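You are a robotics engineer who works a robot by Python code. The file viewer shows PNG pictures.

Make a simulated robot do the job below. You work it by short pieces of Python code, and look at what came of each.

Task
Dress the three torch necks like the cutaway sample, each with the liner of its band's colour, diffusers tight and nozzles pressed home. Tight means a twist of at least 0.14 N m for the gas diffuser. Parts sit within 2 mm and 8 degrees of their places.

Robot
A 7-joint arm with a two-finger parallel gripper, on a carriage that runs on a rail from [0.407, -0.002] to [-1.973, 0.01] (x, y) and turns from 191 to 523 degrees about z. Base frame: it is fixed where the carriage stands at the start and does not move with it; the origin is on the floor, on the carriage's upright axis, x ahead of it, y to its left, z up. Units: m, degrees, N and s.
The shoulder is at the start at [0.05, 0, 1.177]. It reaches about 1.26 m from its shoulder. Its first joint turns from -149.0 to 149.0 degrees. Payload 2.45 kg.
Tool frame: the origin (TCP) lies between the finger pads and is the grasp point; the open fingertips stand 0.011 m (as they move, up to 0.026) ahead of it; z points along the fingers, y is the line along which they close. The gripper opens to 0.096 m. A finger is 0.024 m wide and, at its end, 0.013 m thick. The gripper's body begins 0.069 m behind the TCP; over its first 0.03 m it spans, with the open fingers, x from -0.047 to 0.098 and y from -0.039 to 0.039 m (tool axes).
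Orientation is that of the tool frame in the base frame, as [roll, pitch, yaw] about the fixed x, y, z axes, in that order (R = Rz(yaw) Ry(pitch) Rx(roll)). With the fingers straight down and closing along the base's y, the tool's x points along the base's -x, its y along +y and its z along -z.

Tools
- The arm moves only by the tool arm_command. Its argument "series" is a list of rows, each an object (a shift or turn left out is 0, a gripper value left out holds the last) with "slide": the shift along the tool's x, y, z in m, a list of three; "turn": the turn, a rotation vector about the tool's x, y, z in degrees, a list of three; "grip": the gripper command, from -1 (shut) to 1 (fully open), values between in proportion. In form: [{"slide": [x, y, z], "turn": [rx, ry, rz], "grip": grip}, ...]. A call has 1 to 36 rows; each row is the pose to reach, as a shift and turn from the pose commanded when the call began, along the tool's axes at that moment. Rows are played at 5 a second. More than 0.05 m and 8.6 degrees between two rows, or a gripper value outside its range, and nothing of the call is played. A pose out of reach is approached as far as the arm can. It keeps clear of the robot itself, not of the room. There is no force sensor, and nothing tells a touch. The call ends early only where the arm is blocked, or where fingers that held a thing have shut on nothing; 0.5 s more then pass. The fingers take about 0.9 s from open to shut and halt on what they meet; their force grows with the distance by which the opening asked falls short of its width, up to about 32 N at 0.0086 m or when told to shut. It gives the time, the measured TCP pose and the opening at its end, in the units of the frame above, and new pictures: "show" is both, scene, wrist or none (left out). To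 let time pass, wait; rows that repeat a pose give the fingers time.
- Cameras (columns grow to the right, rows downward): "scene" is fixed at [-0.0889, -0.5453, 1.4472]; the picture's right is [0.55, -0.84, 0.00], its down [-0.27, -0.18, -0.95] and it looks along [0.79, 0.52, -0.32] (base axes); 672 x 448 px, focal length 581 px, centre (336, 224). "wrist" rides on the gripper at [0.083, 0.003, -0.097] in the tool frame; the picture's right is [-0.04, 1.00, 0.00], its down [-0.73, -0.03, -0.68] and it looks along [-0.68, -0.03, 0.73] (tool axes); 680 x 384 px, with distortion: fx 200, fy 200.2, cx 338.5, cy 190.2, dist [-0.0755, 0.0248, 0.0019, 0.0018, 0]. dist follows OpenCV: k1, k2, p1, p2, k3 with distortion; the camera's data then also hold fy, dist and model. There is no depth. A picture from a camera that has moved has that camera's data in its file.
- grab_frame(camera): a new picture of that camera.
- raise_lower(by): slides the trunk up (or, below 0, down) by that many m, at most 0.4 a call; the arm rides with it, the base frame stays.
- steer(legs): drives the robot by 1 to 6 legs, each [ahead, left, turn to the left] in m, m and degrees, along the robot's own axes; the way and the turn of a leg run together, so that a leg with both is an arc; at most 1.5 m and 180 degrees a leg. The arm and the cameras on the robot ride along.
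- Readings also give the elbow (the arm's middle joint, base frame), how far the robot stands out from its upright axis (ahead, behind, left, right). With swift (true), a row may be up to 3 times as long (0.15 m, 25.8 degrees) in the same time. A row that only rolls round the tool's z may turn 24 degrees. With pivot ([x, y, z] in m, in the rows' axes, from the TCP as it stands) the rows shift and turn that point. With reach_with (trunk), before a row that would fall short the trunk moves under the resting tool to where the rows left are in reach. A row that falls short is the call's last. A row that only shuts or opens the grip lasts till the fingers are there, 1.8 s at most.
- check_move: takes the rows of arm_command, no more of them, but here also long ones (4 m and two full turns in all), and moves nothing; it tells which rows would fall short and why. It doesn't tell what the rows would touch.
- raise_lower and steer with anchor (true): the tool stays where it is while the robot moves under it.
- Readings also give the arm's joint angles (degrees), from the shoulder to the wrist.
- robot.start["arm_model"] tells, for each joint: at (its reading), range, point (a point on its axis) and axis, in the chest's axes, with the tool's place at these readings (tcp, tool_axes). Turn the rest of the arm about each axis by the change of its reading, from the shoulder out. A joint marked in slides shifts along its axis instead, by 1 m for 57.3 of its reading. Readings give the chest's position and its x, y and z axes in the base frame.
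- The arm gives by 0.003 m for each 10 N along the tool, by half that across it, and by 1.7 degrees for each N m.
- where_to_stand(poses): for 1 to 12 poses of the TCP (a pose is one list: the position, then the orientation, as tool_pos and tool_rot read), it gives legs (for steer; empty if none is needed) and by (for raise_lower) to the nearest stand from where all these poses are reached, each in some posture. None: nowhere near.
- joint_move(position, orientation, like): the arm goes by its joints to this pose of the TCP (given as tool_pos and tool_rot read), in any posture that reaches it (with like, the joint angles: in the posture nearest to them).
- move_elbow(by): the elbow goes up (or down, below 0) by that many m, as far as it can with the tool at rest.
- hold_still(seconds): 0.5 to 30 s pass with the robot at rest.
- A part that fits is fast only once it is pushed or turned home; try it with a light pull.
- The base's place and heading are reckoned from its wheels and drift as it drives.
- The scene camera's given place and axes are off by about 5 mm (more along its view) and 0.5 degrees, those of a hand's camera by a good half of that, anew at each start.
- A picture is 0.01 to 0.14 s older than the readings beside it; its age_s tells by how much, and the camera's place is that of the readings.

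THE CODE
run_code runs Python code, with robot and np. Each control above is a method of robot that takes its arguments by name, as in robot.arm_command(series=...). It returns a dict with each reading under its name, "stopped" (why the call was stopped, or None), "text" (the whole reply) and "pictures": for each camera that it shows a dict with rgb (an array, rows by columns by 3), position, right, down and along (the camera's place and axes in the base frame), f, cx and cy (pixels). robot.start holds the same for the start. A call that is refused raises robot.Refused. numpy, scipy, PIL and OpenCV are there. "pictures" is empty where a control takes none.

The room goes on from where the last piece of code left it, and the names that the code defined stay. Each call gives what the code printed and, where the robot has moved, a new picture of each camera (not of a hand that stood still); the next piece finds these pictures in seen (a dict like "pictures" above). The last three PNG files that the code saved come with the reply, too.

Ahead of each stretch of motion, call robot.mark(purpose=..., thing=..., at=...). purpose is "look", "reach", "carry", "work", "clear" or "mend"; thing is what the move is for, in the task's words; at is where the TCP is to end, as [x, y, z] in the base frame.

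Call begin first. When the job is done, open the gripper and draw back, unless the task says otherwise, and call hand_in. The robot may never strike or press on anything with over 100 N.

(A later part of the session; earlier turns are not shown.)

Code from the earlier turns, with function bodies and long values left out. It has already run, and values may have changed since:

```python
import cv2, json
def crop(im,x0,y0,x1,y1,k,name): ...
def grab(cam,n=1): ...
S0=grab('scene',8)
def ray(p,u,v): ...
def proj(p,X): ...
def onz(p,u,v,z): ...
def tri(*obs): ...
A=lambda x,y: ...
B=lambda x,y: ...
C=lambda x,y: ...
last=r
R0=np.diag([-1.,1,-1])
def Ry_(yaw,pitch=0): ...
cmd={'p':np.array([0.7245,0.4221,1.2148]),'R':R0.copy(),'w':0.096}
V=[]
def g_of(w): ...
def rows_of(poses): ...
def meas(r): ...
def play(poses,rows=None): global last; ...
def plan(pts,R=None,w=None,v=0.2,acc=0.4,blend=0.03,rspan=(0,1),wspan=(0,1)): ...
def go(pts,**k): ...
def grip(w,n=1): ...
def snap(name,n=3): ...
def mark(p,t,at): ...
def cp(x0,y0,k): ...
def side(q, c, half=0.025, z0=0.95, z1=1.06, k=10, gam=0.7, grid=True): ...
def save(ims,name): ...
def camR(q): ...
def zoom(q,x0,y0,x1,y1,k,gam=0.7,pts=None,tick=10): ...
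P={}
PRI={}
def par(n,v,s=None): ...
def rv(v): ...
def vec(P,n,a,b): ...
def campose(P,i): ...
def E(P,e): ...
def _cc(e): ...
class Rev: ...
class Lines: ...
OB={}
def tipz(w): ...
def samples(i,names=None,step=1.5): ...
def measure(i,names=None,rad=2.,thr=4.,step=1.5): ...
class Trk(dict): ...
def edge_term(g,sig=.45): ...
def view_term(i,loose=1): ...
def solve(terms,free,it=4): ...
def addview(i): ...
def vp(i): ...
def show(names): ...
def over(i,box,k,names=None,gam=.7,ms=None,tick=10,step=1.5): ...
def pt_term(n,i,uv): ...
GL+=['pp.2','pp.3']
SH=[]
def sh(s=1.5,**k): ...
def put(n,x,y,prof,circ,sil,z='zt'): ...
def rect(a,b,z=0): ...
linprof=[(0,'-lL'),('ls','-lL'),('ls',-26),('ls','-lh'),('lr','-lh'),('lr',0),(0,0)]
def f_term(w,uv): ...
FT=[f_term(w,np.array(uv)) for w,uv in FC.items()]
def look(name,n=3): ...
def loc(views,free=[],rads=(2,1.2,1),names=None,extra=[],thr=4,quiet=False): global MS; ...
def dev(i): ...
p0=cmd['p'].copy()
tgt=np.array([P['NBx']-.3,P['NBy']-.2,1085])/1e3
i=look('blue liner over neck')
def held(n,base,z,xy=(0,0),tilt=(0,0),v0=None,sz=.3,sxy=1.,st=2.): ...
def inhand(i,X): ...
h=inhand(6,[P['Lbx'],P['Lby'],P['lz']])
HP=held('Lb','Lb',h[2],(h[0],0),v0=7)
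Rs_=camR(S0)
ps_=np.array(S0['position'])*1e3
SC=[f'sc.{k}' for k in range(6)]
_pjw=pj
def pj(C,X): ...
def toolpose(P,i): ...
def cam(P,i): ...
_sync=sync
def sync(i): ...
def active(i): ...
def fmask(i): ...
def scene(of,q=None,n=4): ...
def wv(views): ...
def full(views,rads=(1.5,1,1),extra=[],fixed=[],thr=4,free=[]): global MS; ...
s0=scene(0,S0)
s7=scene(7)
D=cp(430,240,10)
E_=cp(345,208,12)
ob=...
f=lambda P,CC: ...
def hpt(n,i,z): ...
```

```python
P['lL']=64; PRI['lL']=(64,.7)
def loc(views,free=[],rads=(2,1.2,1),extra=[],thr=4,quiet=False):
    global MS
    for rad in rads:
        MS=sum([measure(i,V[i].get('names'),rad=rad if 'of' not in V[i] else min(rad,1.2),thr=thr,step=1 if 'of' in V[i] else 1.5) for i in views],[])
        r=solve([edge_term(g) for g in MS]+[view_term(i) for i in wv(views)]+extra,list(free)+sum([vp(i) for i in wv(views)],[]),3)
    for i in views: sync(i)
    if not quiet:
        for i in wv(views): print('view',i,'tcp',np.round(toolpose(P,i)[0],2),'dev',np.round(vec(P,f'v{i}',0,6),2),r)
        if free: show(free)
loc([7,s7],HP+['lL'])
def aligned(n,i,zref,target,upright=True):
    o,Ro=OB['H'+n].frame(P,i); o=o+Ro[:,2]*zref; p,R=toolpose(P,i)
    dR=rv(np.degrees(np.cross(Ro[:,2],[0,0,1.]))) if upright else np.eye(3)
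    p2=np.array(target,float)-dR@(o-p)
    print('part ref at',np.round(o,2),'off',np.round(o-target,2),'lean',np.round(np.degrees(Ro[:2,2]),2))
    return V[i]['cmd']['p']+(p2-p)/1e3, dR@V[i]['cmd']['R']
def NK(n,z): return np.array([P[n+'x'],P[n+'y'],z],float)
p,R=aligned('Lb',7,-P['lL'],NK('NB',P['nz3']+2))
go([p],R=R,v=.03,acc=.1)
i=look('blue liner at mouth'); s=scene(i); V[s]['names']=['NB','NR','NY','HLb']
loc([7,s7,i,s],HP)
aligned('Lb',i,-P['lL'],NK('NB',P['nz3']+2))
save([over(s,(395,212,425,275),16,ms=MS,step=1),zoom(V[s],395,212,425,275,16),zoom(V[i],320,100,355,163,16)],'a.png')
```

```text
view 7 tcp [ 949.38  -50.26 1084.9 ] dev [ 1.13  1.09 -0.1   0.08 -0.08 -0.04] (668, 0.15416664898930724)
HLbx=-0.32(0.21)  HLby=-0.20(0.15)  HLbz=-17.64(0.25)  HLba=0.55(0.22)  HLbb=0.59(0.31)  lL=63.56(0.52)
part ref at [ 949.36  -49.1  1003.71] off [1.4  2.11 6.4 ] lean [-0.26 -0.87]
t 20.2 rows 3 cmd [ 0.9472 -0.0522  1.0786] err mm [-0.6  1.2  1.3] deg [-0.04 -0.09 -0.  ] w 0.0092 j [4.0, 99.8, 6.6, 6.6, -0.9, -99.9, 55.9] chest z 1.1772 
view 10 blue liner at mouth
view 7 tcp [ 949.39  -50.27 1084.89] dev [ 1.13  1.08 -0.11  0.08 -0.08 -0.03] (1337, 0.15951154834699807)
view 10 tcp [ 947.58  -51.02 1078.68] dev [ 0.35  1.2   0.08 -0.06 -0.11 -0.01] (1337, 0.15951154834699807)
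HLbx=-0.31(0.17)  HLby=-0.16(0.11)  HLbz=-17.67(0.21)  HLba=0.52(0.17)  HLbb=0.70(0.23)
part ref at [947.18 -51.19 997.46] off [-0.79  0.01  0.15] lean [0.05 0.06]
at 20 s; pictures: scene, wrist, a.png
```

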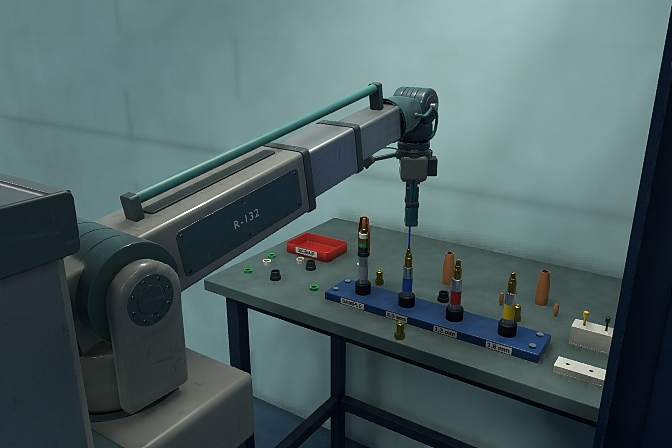

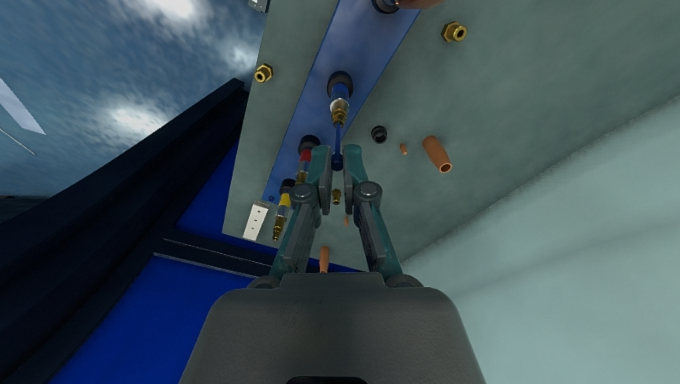

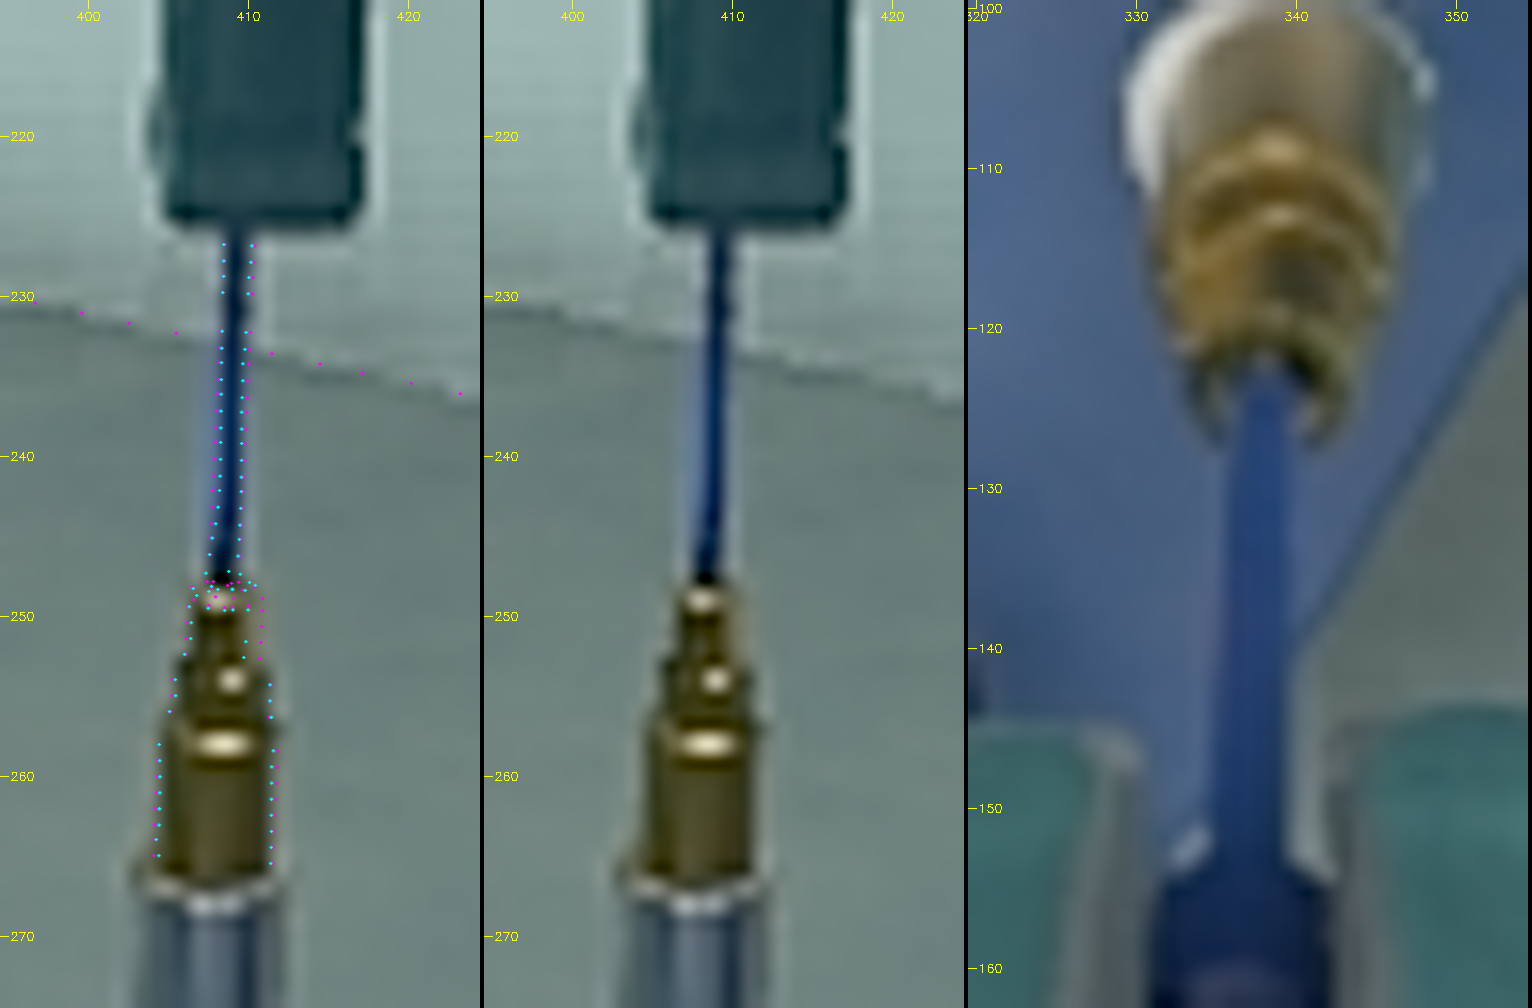

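```python
p0=cmd['p'].copy()
go([p0+[.0007,0.0001,-.0007],p0+[.0007,0.0001,-.012]],v=.015,acc=.05,blend=.0005)
i=look('blue liner entering'); s=scene(i); V[s]['names']=['NB','NR','NY','HLb']
loc([i,s],HP)
aligned('Lb',i,-P['lL'],NK('NB',P['nz3']))
save([zoom(V[s],395,212,425,275,16),zoom(V[i],320,110,355,173,16)],'a.png')
```

```text
t 21.8 rows 6 cmd [ 0.9479 -0.0521  1.0666] err mm [0.1 0.7 1.1] deg [-0.21 -0.19 -0.  ] w 0.0092 j [4.0, 98.8, 6.6, 6.6, -1.0, -98.9, 55.9] chest z 1.1772 
view 12 blue liner entering
view 12 tcp [ 948.58  -51.29 1066.48] dev [ 0.65  0.83 -0.13 -0.16 -0.13 -0.01] (655, 0.1456177218303617)
HLbx=-0.15(0.23)  HLby=-0.24(0.16)  HLbz=-17.81(0.27)  HLba=0.64(0.27)  HLbb=1.18(0.46)
part ref at [948.07 -51.26 985.12] off [  0.1   -0.05 -10.19] lean [ 0.17 -0.31]
at 22 s; pictures: scene, wrist, a.png
```

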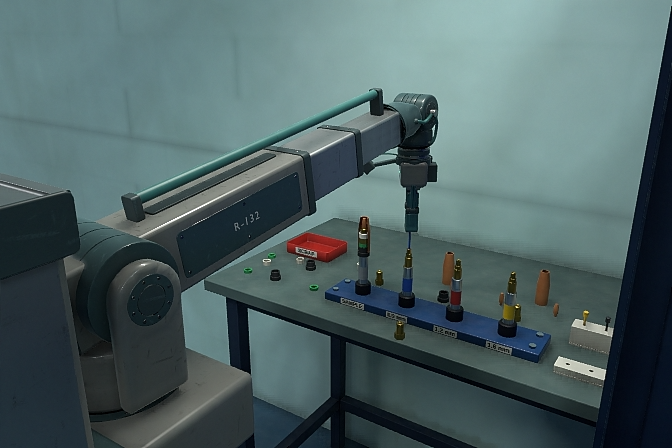

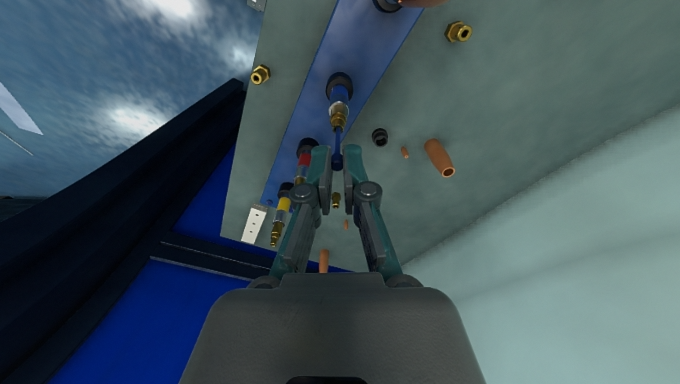

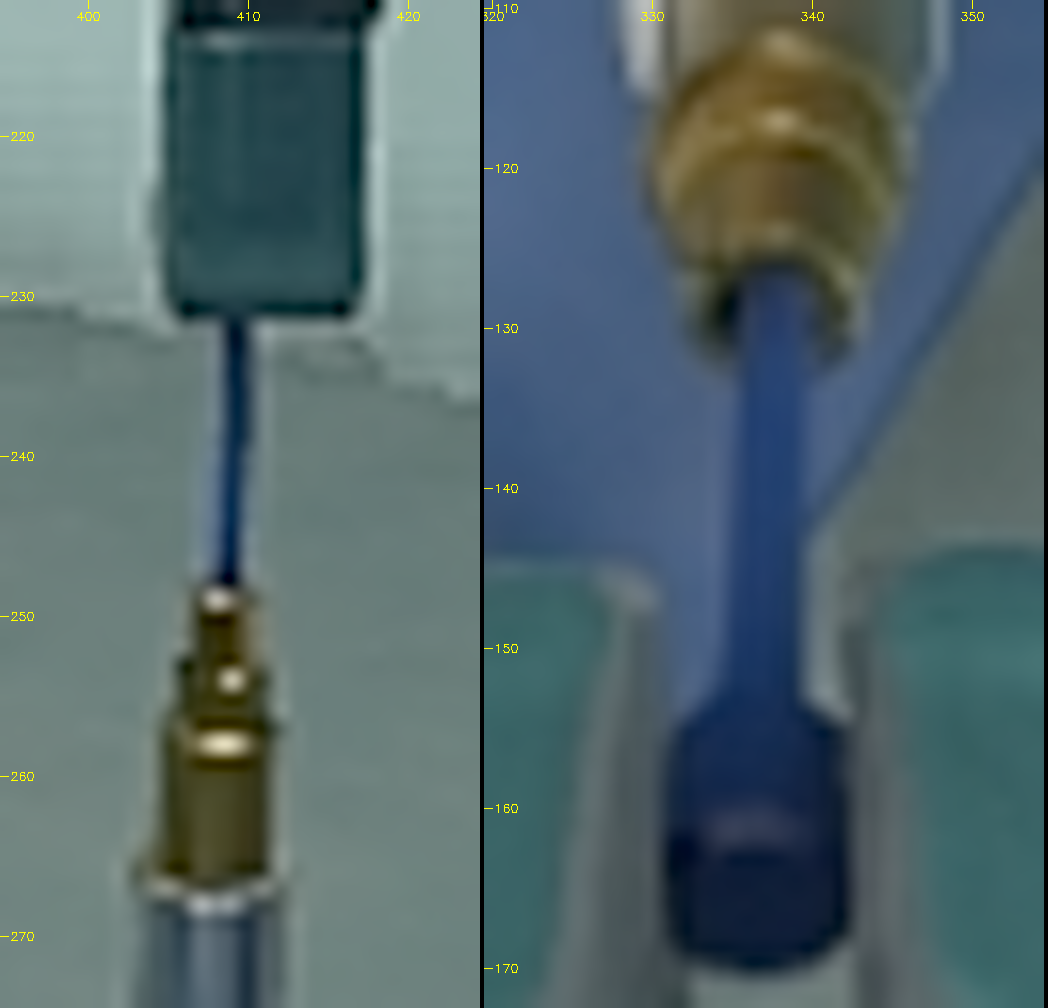

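```python
p0=cmd['p'].copy()
go([[p0[0]-.0002,p0[1],1.0213]],v=.04,acc=.08)
i=look('blue liner home')
OB['HLb'].circ=[4,5]; OB['HLb'].sil=[]
loc([i],['HLbz'])
print(hpt('Lb',i,0))
save([zoom(V[i],310,120,365,183,16),over(i,(310,120,365,183),16,ms=MS)],'a.png')
```

```text
t 23.9 rows 9 cmd [ 0.9477 -0.0521  1.0213] err mm [-0.2  1.   4.2] deg [-0.21 -0.19 -0.  ] w 0.0092 j [4.0, 95.3, 6.5, 6.5, -1.0, -95.4, 55.9] chest z 1.1774 
view 14 blue liner home
view 14 tcp [ 948.58  -51.37 1024.37] dev [ 0.85  0.76  3.07 -0.17 -0.21 -0.  ] (589, 0.15219434704256807)
HLbz=-17.85(0.15)
[ 948.2807  -51.6801 1006.5221]
at 24 s; pictures: scene, wrist, a.png
```

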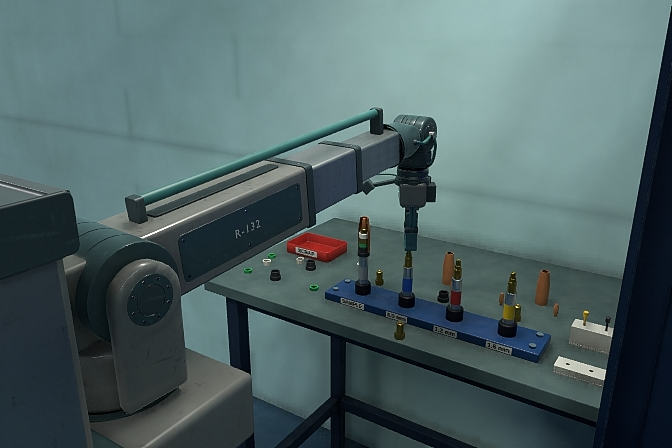

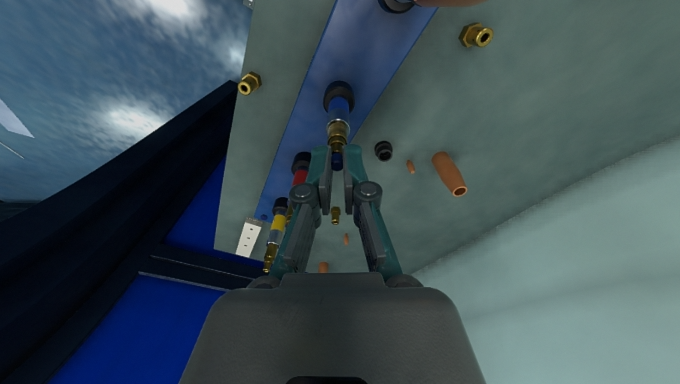

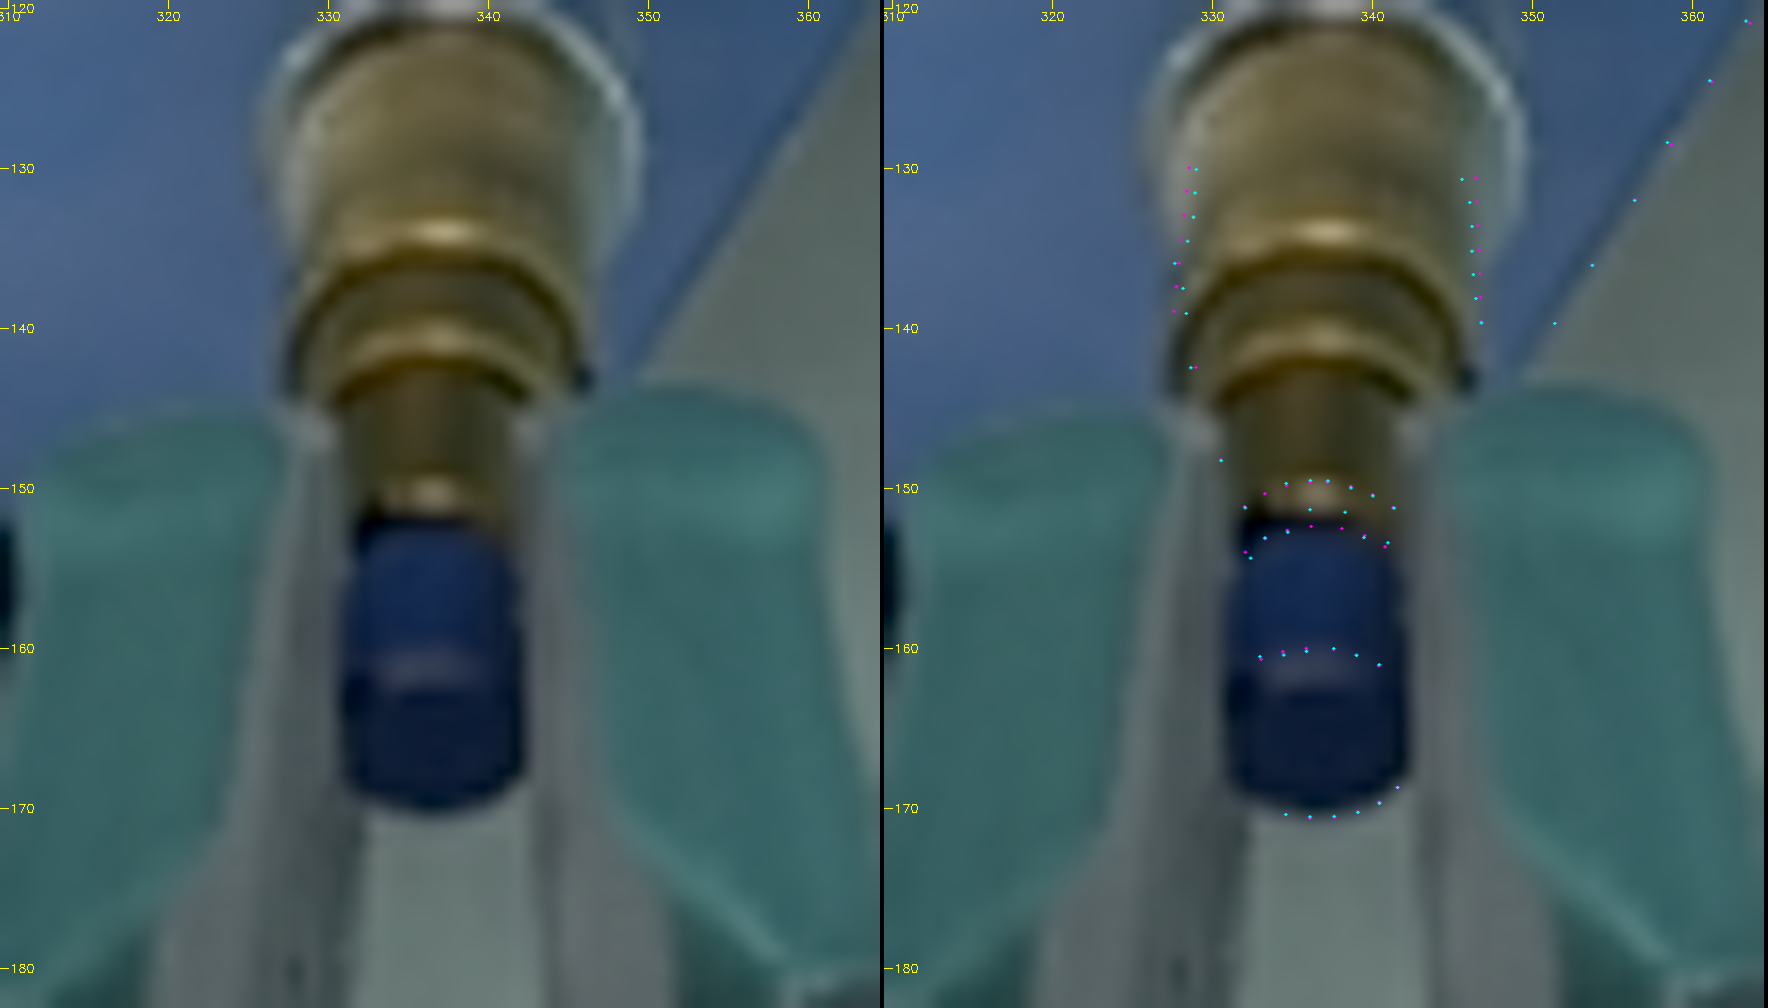

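```python
V[14]['loose']=6; loc([14],['HLbz']); print(hpt('Lb',14,0))
p0=cmd['p'].copy()
mark('work','blue liner',[p0[0],p0[1],1.0183])
go([[p0[0]-.0002,p0[1]+.0002,1.0183]],v=.01,acc=.05)
i=look('blue liner pressed'); V[i]['loose']=8
loc([i],['HLbz'])
print(hpt('Lb',i,0))
save([zoom(V[14],310,120,365,183,16),zoom(V[i],310,120,365,183,16)],'a.png')
```

```text
view 14 tcp [ 948.58  -51.26 1024.63] dev [ 0.86  0.86  3.33 -0.19 -0.18 -0.01] (589, 0.15058649908228772)
HLbz=-17.85(0.15)
[ 948.2746  -51.5802 1006.7798]
t 24.7 rows 3 cmd [ 0.9475 -0.0519  1.0183] err mm [-0.   0.8  7.2] deg [-0.3  -0.24 -0.  ] w 0.0092 j [4.0, 95.3, 6.5, 6.5, -1.1, -95.4, 56.0] chest z 1.1783 
view 15 blue liner pressed
view 15 tcp [ 948.53  -51.28 1024.58] dev [ 1.    0.64  6.28 -0.24 -0.24 -0.  ] (589, 0.1556566695244032)
HLbz=-17.82(0.15)
[ 948.2331  -51.6153 1006.767 ]
at 25 s; pictures: scene, wrist, a.png
```

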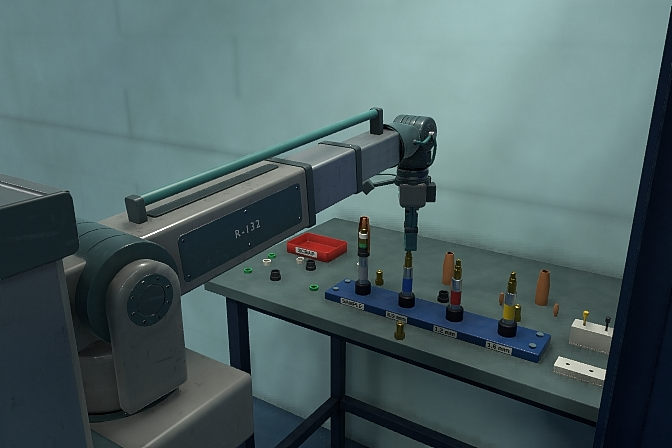

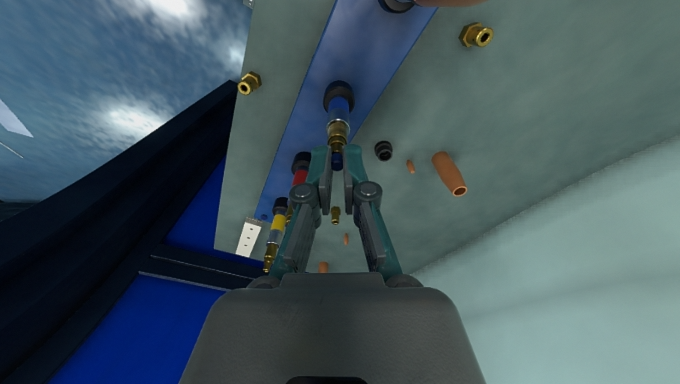

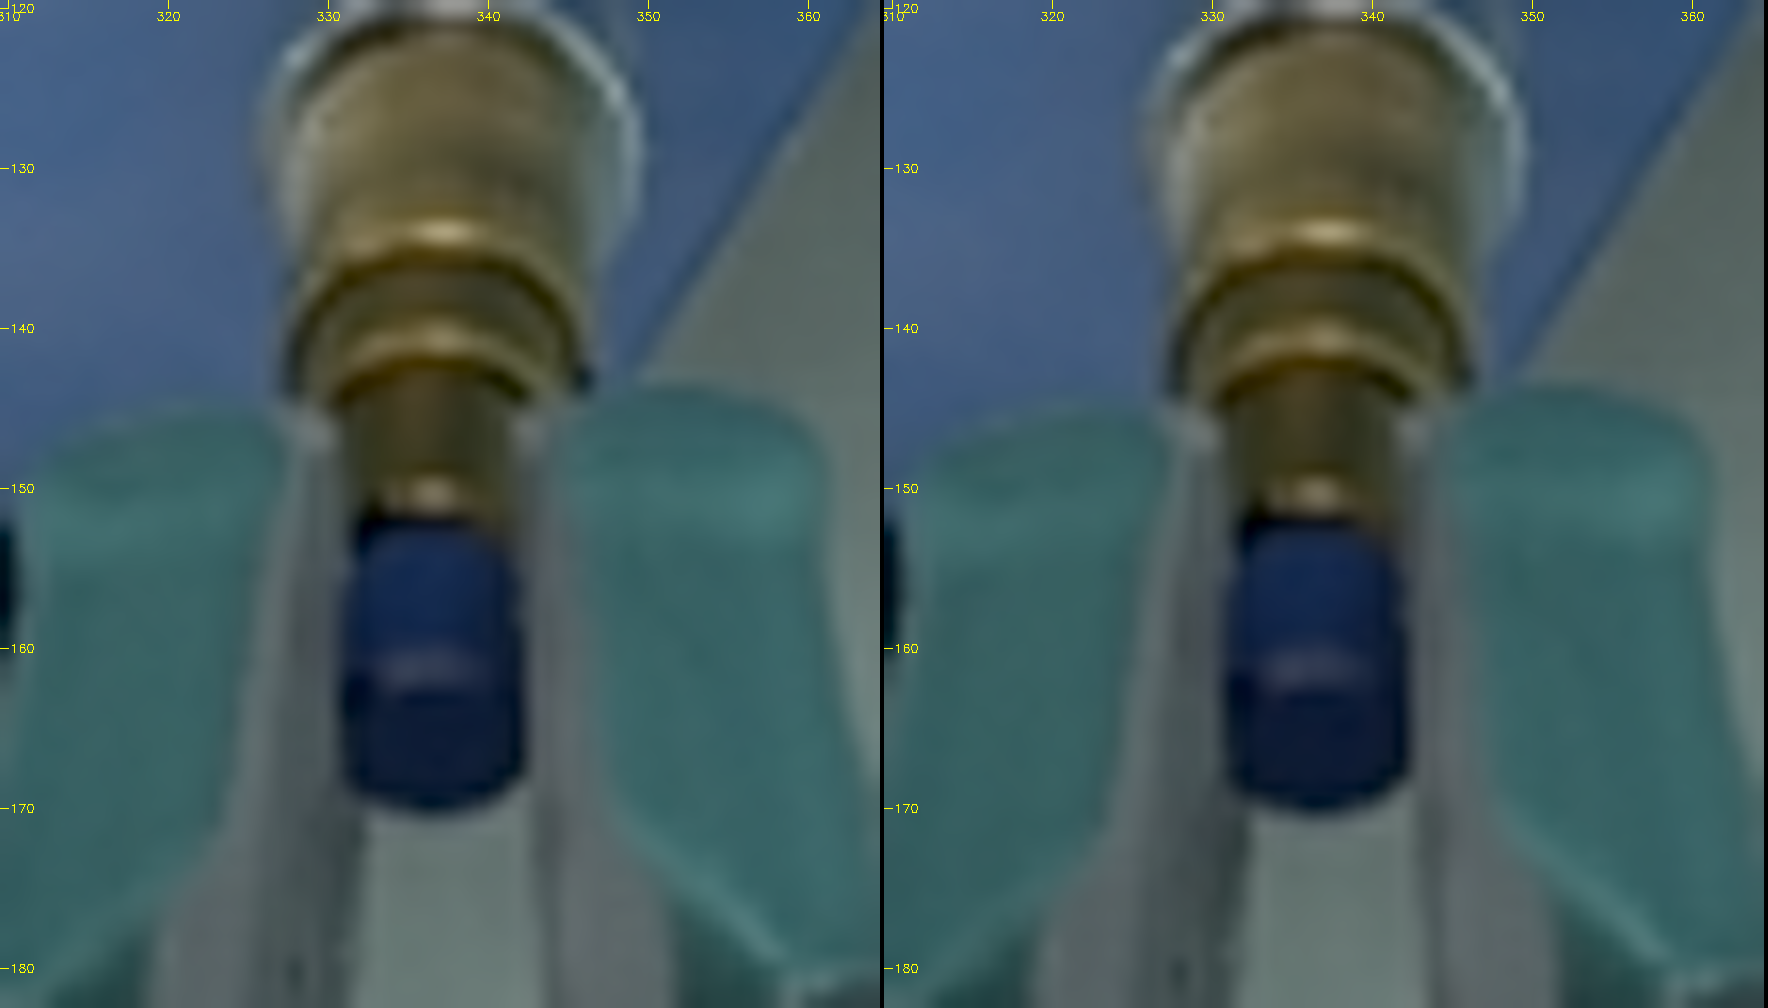

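```python
p0=cmd['p'].copy()
mark('clear','blue liner',[p0[0],p0[1],1.0255])
ps=plan([[p0[0]+.0002,p0[1],1.0245]],v=.02,acc=.1); ps+=[(ps[-1][0]+[0,0,.001],ps[-1][1],0.026)]
play(ps); OB['HLb'].v1=15
i=look('blue liner released')
loc([i])
save([zoom(V[i],310,120,365,183,16),side(V[i],NK('NB',0)/1e3,half=.015,z0=.96,z1=1.02,k=16)],'a.png')
```

```text
t 26.0 rows 4 cmd [ 0.9477 -0.0519  1.0255] err mm [-0.2  0.8  0.1] deg [-0.3  -0.24 -0.  ] w 0.0257 j [4.0, 95.4, 6.5, 6.5, -1.1, -95.4, 56.0] chest z 1.1782 
view 16 blue liner released
view 16 tcp [ 948.55  -51.37 1024.77] dev [ 0.83  0.55 -0.73 -0.25 -0.17 -0.02] (566, 0.17569592328640166)
at 26 s; pictures: scene, wrist, a.png
```

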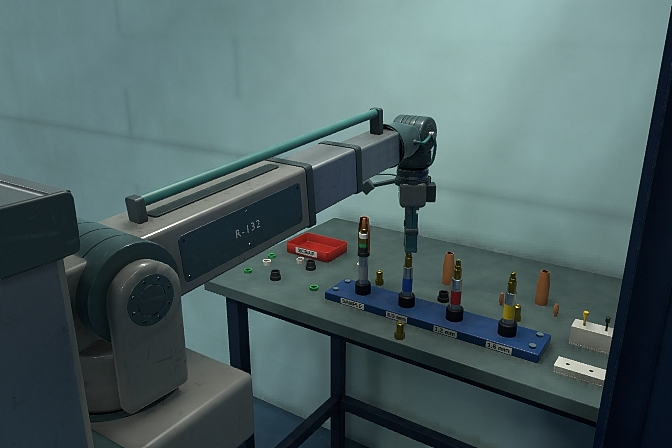

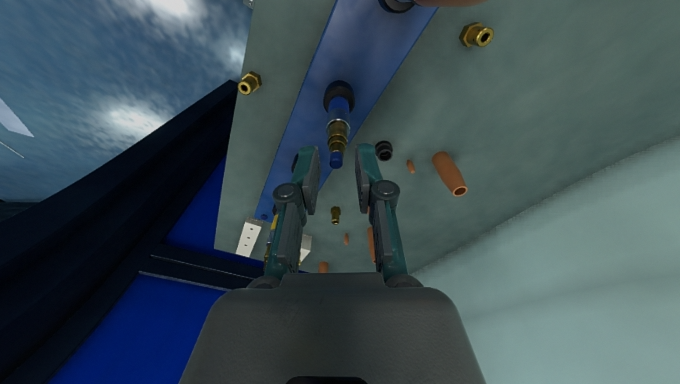

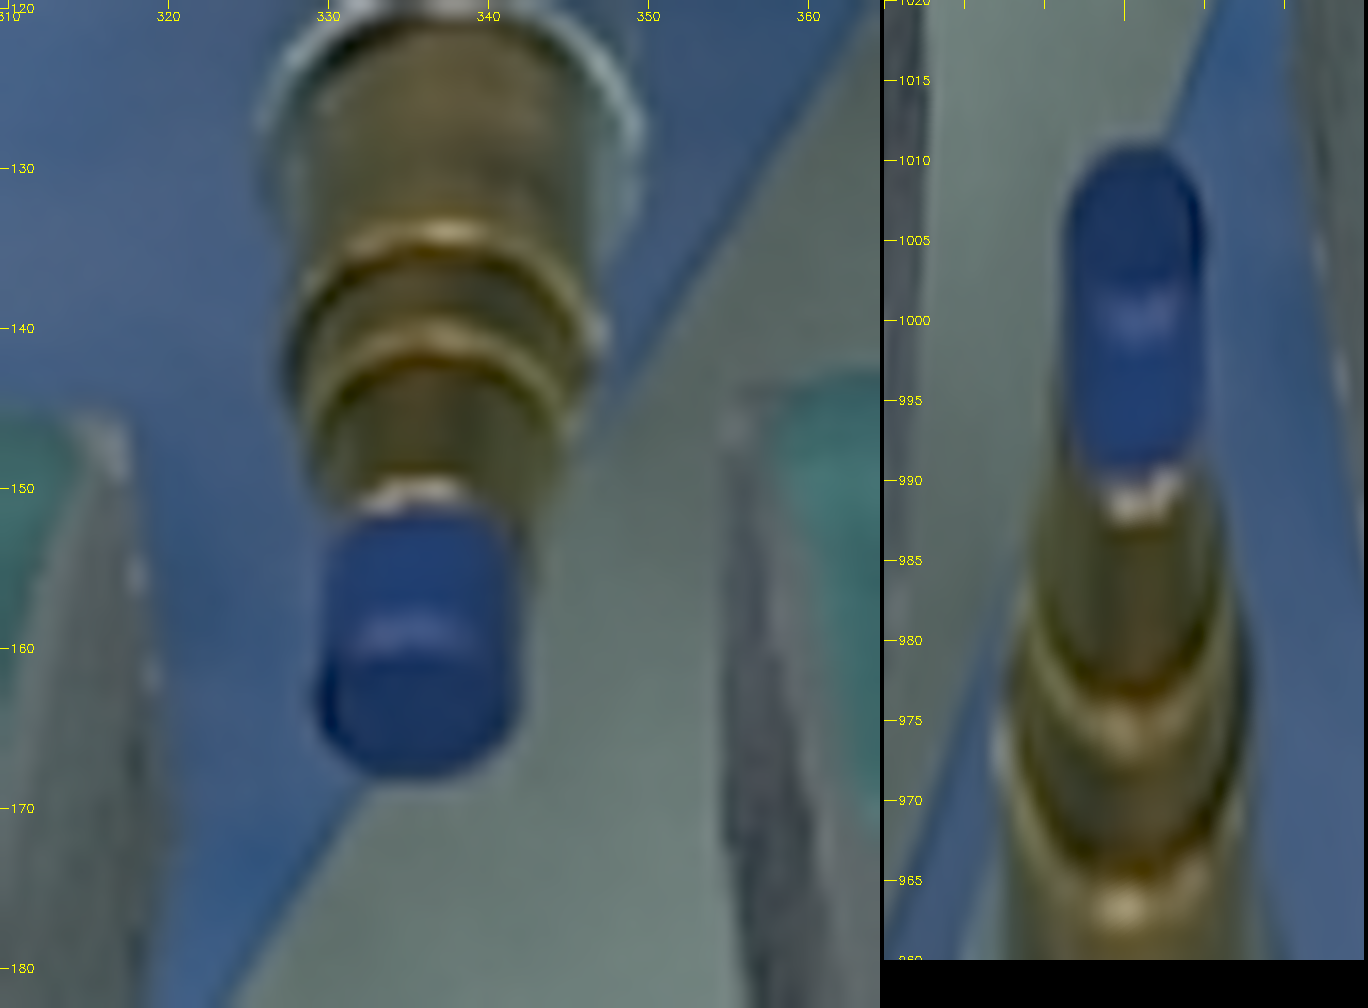

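```python
p0=cmd['p'].copy()
sh(1,SLbx=P['NBx'],SLby=P['NBy']); sh(2,SLbz=1005.3); OB['SLb']=Rev('SLb',('SLbx','SLby','SLbz'),linprof[3:],[2],[1]); OB['SLb'].v0=16
tgt=np.array([P['Lrx']-1.2,P['Lry']-.3,953])/1e3
mark('reach','red liner',[tgt[0],tgt[1],0.932])
go([p0+[0,0,.035],[1.0,-0.3,1.06],[tgt[0],tgt[1],1.01],tgt],R=Ry_(-60),rspan=(.1,.8),blend=.04)
i=look('over red liner'); s=scene(i); V[s]['names']=['NB','NR','NY','SLb']
loc([16,i,s],['Lrx','Lry','Lra','Lrb','SLbx','SLby','SLbz'])
p,R=toolpose(P,7); X=np.array([(x,y,25.7) for x in(-12,12) for y in(-17.6,-4.6,4.6,17.6)])
save([zoom(V[s7],395,205,425,268,16,pts=[(pj(cam(P,s7),p+X@R.T),(255,0,255))]),zoom(V[s],395,225,425,288,16),over(i,(315,110,365,173),16,ms=MS)],'a.png')
```

```text
t 30.0 rows 17 cmd [ 1.0226 -0.5187  0.953 ] err mm [2.  0.6 0.8] deg [-0.26 -0.15  0.1 ] w 0.0257 j [34.4, 89.5, 13.1, 13.1, -0.1, -89.4, 25.6] chest z 1.1783 
view 17 over red liner
view 16 tcp [ 948.56  -51.37 1024.76] dev [ 0.83  0.55 -0.74 -0.25 -0.17 -0.02] (1084, 0.1278035453975631)
view 17 tcp [1023.45 -518.7   952.55] dev [ 0.85  0.05 -0.45 -0.13 -0.06  0.05] (1084, 0.1278035453975631)
Lrx=1023.86(0.11)  Lry=-518.40(0.13)  Lra=0.04(1.21)  Lrb=-0.60(0.73)  SLbx=947.51(0.30)  SLby=-51.51(0.63)  SLbz=1005.12(0.94)
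at 30 s; pictures: scene, wrist, a.png
```

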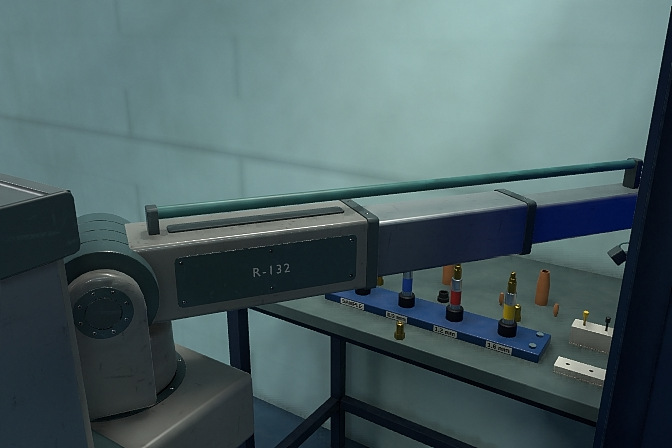

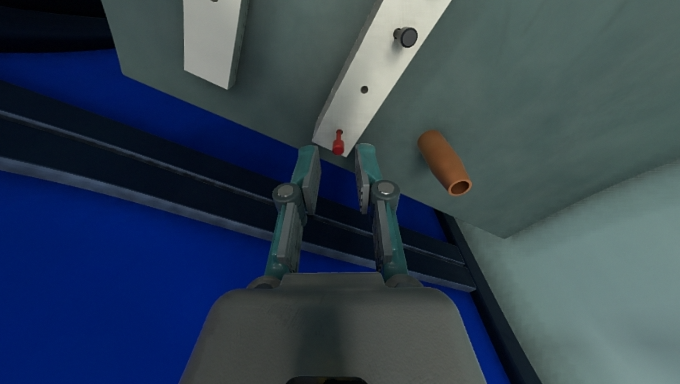

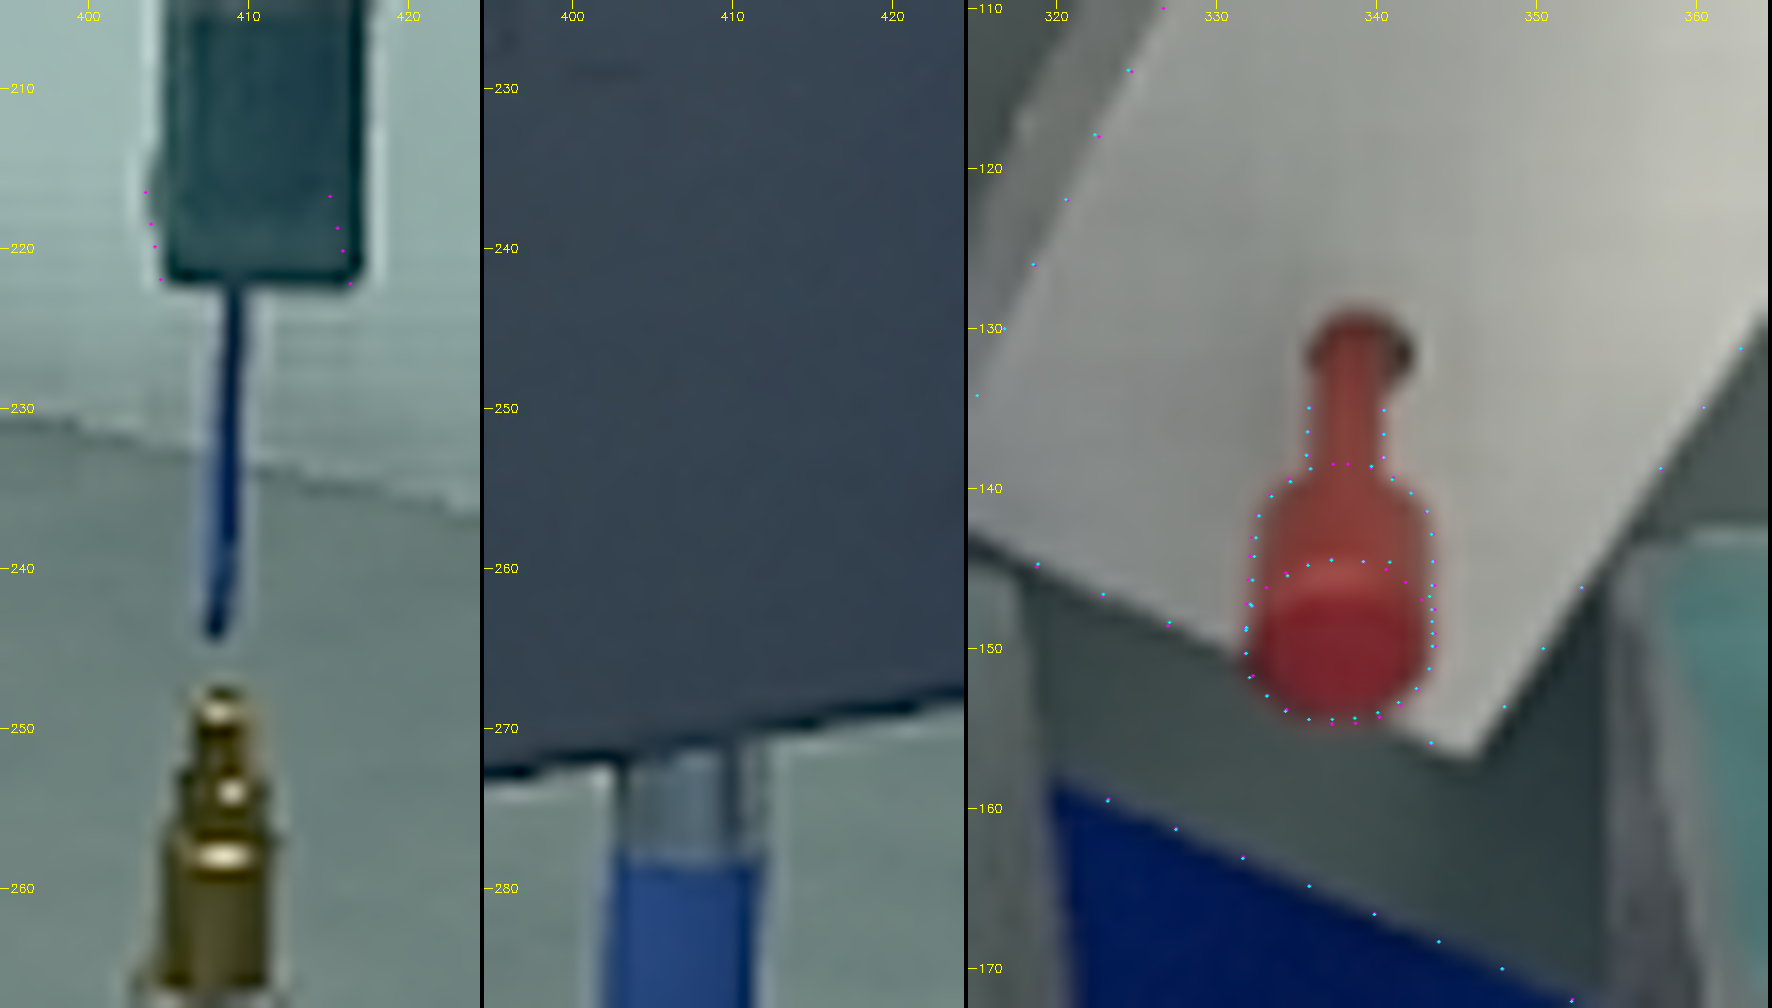

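```python
def liner_pick(i,n,neck,colour):
    tgt=(np.array([P[n+'x']+.2,P[n+'y']+.1,P['lz']+19.3])-dev(i))/1e3
    go([tgt],v=.06,acc=.2); grip(0.0)
    OB[n].v1=i
    j=look(colour+' liner gripped'); loc([j])
    assert 0.007<last['gripper_width']<0.011
    h=inhand(j,[P[n+'x'],P[n+'y'],P['lz']]); print(h)
    p0=cmd['p'].copy(); tgt=np.array([P[neck+'x']-1.,P[neck+'y']-1.3,P['nz3']+4+P['lL']-h[2]])/1e3
    mark('carry',colour+' liner',[tgt[0],tgt[1],1.025])
    mid=p0*.6+tgt*.4; mid[2]=1.095
    go([p0+[0,0,0.11],mid,[tgt[0],tgt[1],1.10],tgt],blend=0.05,acc=.3)
    k=look(colour+' liner over neck'); HP=held(n,n,h[2],(h[0],0),v0=k)
    OB['H'+n].circ=[1,4,5]; OB['H'+n].sil=[1,2]
    s=scene(k); V[s]['names']=[neck,'H'+n]
    loc([k],quiet=True); loc([k,s],HP)
    aligned(n,k,-P['lL'],NK(neck,P['nz3']+2))
    u,v=pj(cam(P,s),NK(neck,1000)[None])[0].astype(int)
    save([over(s,(u-15,v-35,u+15,v+28),16,ms=MS,step=1),over(k,(320,105,355,168),16,ms=MS),zoom(V[k],320,105,355,168,16)],'a.png')
    return k,s,HP
k,s,HP=liner_pick(17,'Lr','NR','red')
save([zoom(V[s],395,232,425,275,16,pts=[(pj(cam(P,s),np.array([NK('NB',z) for z in(995.3,1005.3)])),(255,0,255))]),zoom(V[s],380,70,540,260,5)],'b.png')
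```

```text
t 31.3 rows 4 cmd [ 1.0232 -0.5183  0.934 ] err mm [2.4 0.4 0.8] deg [-0.26 -0.15  0.1 ] w 0.0257 j [34.4, 88.4, 13.1, 13.1, -0.1, -88.2, 25.7] chest z 1.1783 
t 32.1 rows 1 cmd [ 1.0232 -0.5183  0.934 ] err mm [2.4 0.4 0.3] deg [-0.26 -0.15  0.1 ] w 0.0092 j [34.4, 88.3, 13.1, 13.1, -0.1, -88.2, 25.7] chest z 1.1783 
view 19 red liner gripped
view 19 tcp [1024.19 -517.98  933.81] dev [ 0.98  0.37 -0.23 -0.16 -0.06  0.05] (475, 0.09472745429226032)
[  0.1448  -0.4824 -19.5205]
t 35.8 rows 16 cmd [ 0.9462 -0.1627  1.0824] err mm [ 1.3  0.5 -0.5] deg [-0.17 -0.1  -0.  ] w 0.0092 j [13.4, 99.9, 7.1, 7.1, -0.2, -99.8, 46.6] chest z 1.1783 
view 20 red liner over neck
view 20 tcp [ 947.17 -161.91 1081.96] dev [ 1.02  0.78 -0.42 -0.22 -0.01 -0.  ] (726, 0.1400966647339294)
HLrx=0.14(0.19)  HLry=-0.26(0.15)  HLrz=-19.42(0.23)  HLra=0.98(0.22)  HLrb=0.71(0.26)
part ref at [ 947.59 -161.26  999.  ] off [0.43 0.14 1.69] lean [-0.51 -0.88]
at 36 s; pictures: scene, wrist, a.png, b.png
```

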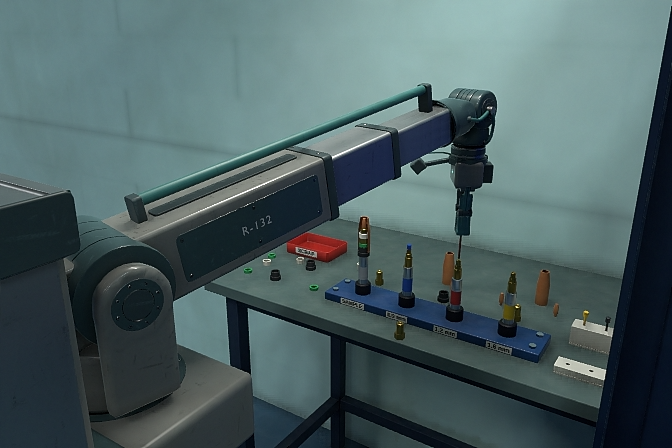

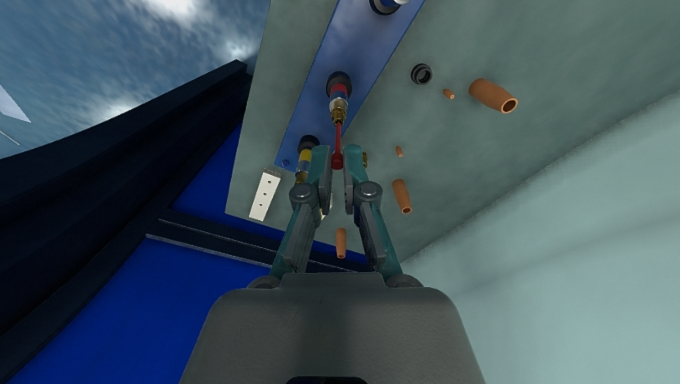

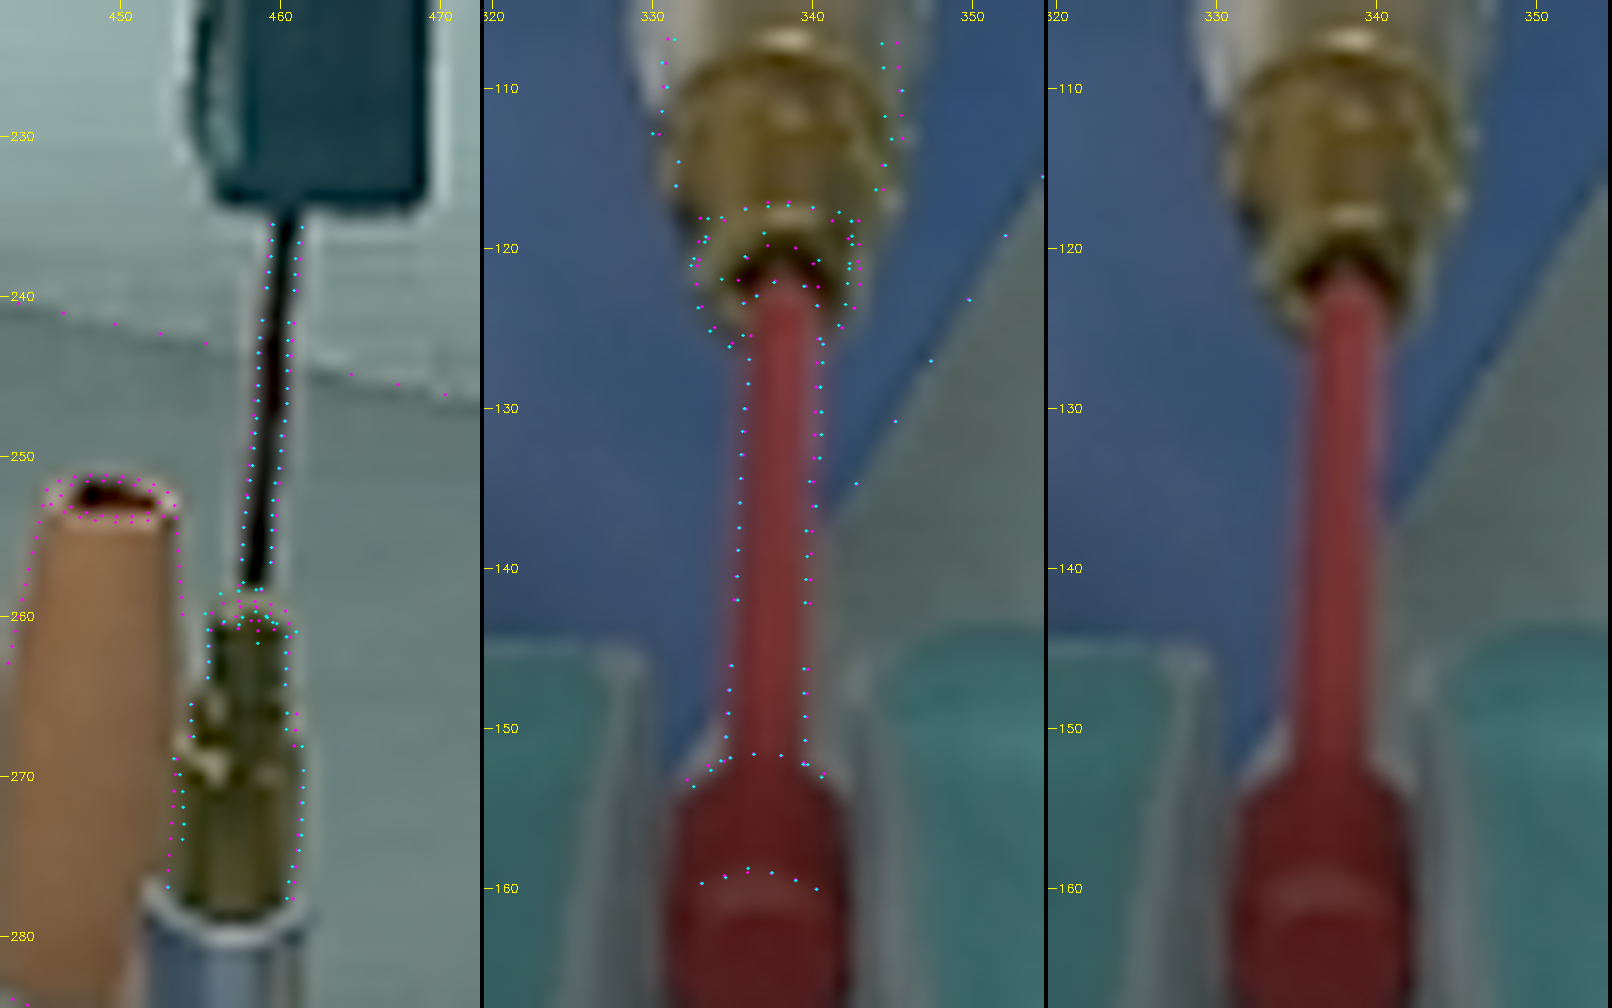

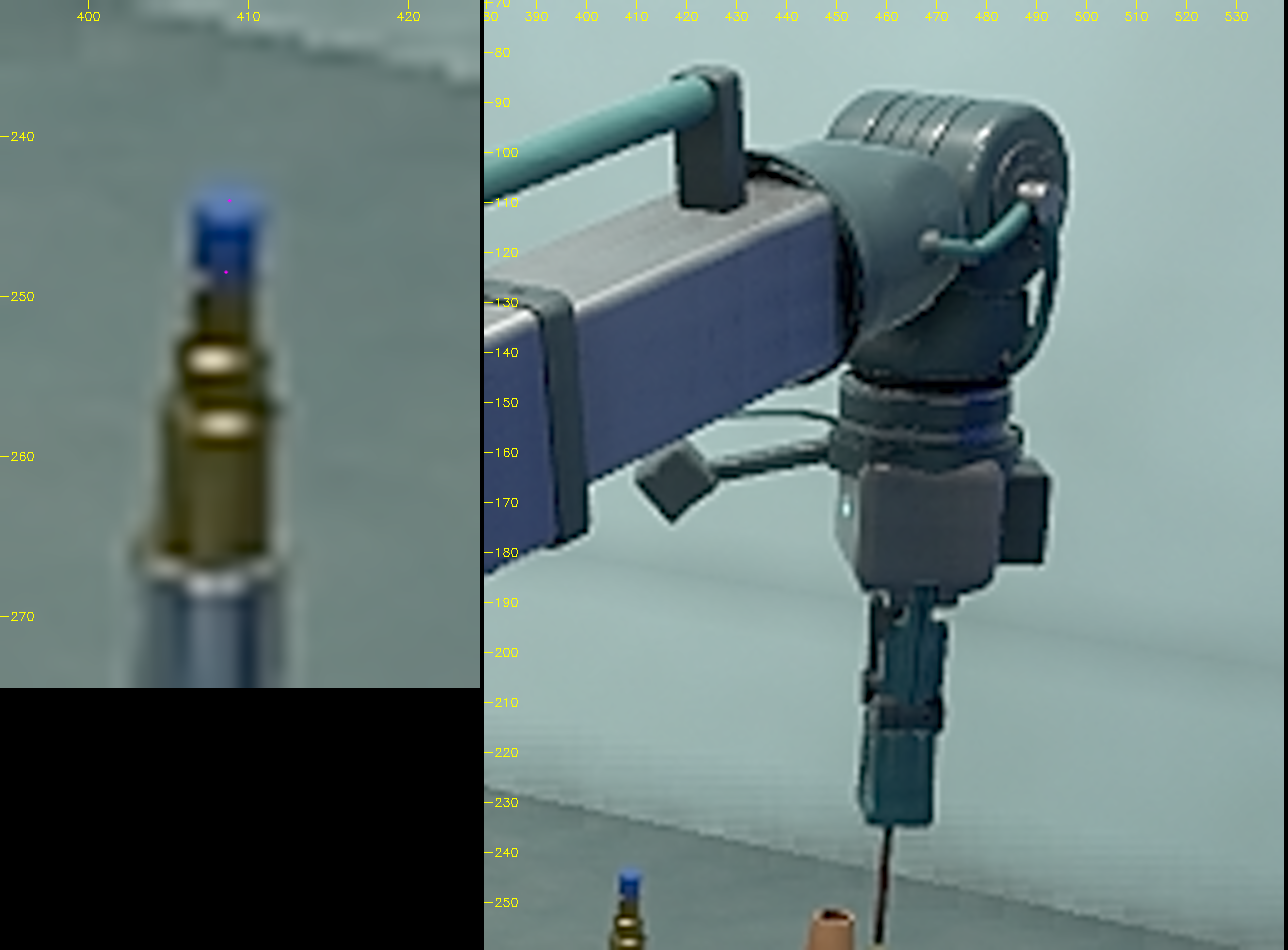

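```python
def liner_in(k,n,neck,colour):
    p1,_=aligned(n,k,-P['lL'],NK(neck,P['nz3']+1.5),False); p2=p1-[0,0,.008]
    p3,R3=aligned(n,k,0,NK(neck,1005.0))
    go([p1,p2,p3],R=R3,rspan=(.2,.8),v=.035,acc=.04,blend=.001)
    i=look(colour+' liner home'); V[i]['loose']=5
    OB['H'+n].circ=[4,5]; OB['H'+n].sil=[]
    loc([i],['H'+n+'z']); print(hpt(n,i,0))
    save([zoom(V[i],310,120,365,183,16)],'a.png')
    return i
i=liner_in(k,'Lr','NR','red')
```

```text
part ref at [ 947.59 -161.26  999.  ] off [0.43 0.14 2.19] lean [-0.51 -0.88]
part ref at [ 947.03 -162.24 1062.54] off [-0.13 -0.84 57.54] lean [-0.51 -0.88]
t 38.6 rows 13 cmd [ 0.9465 -0.1616  1.0248] err mm [0.9 0.6 0.3] deg [-0.06 -0.47  0.  ] w 0.0092 j [13.1, 95.3, 6.9, 6.9, -0.9, -95.2, 46.9] chest z 1.1783 
view 22 red liner home
view 22 tcp [ 946.84 -160.88 1024.95] dev [ 0.38  0.67  0.12 -0.03 -0.4   0.01] (624, 0.12043086306217526)
HLrz=-19.45(0.15)
[ 946.6463 -161.4444 1005.5115]
at 39 s; pictures: scene, wrist, a.png
```

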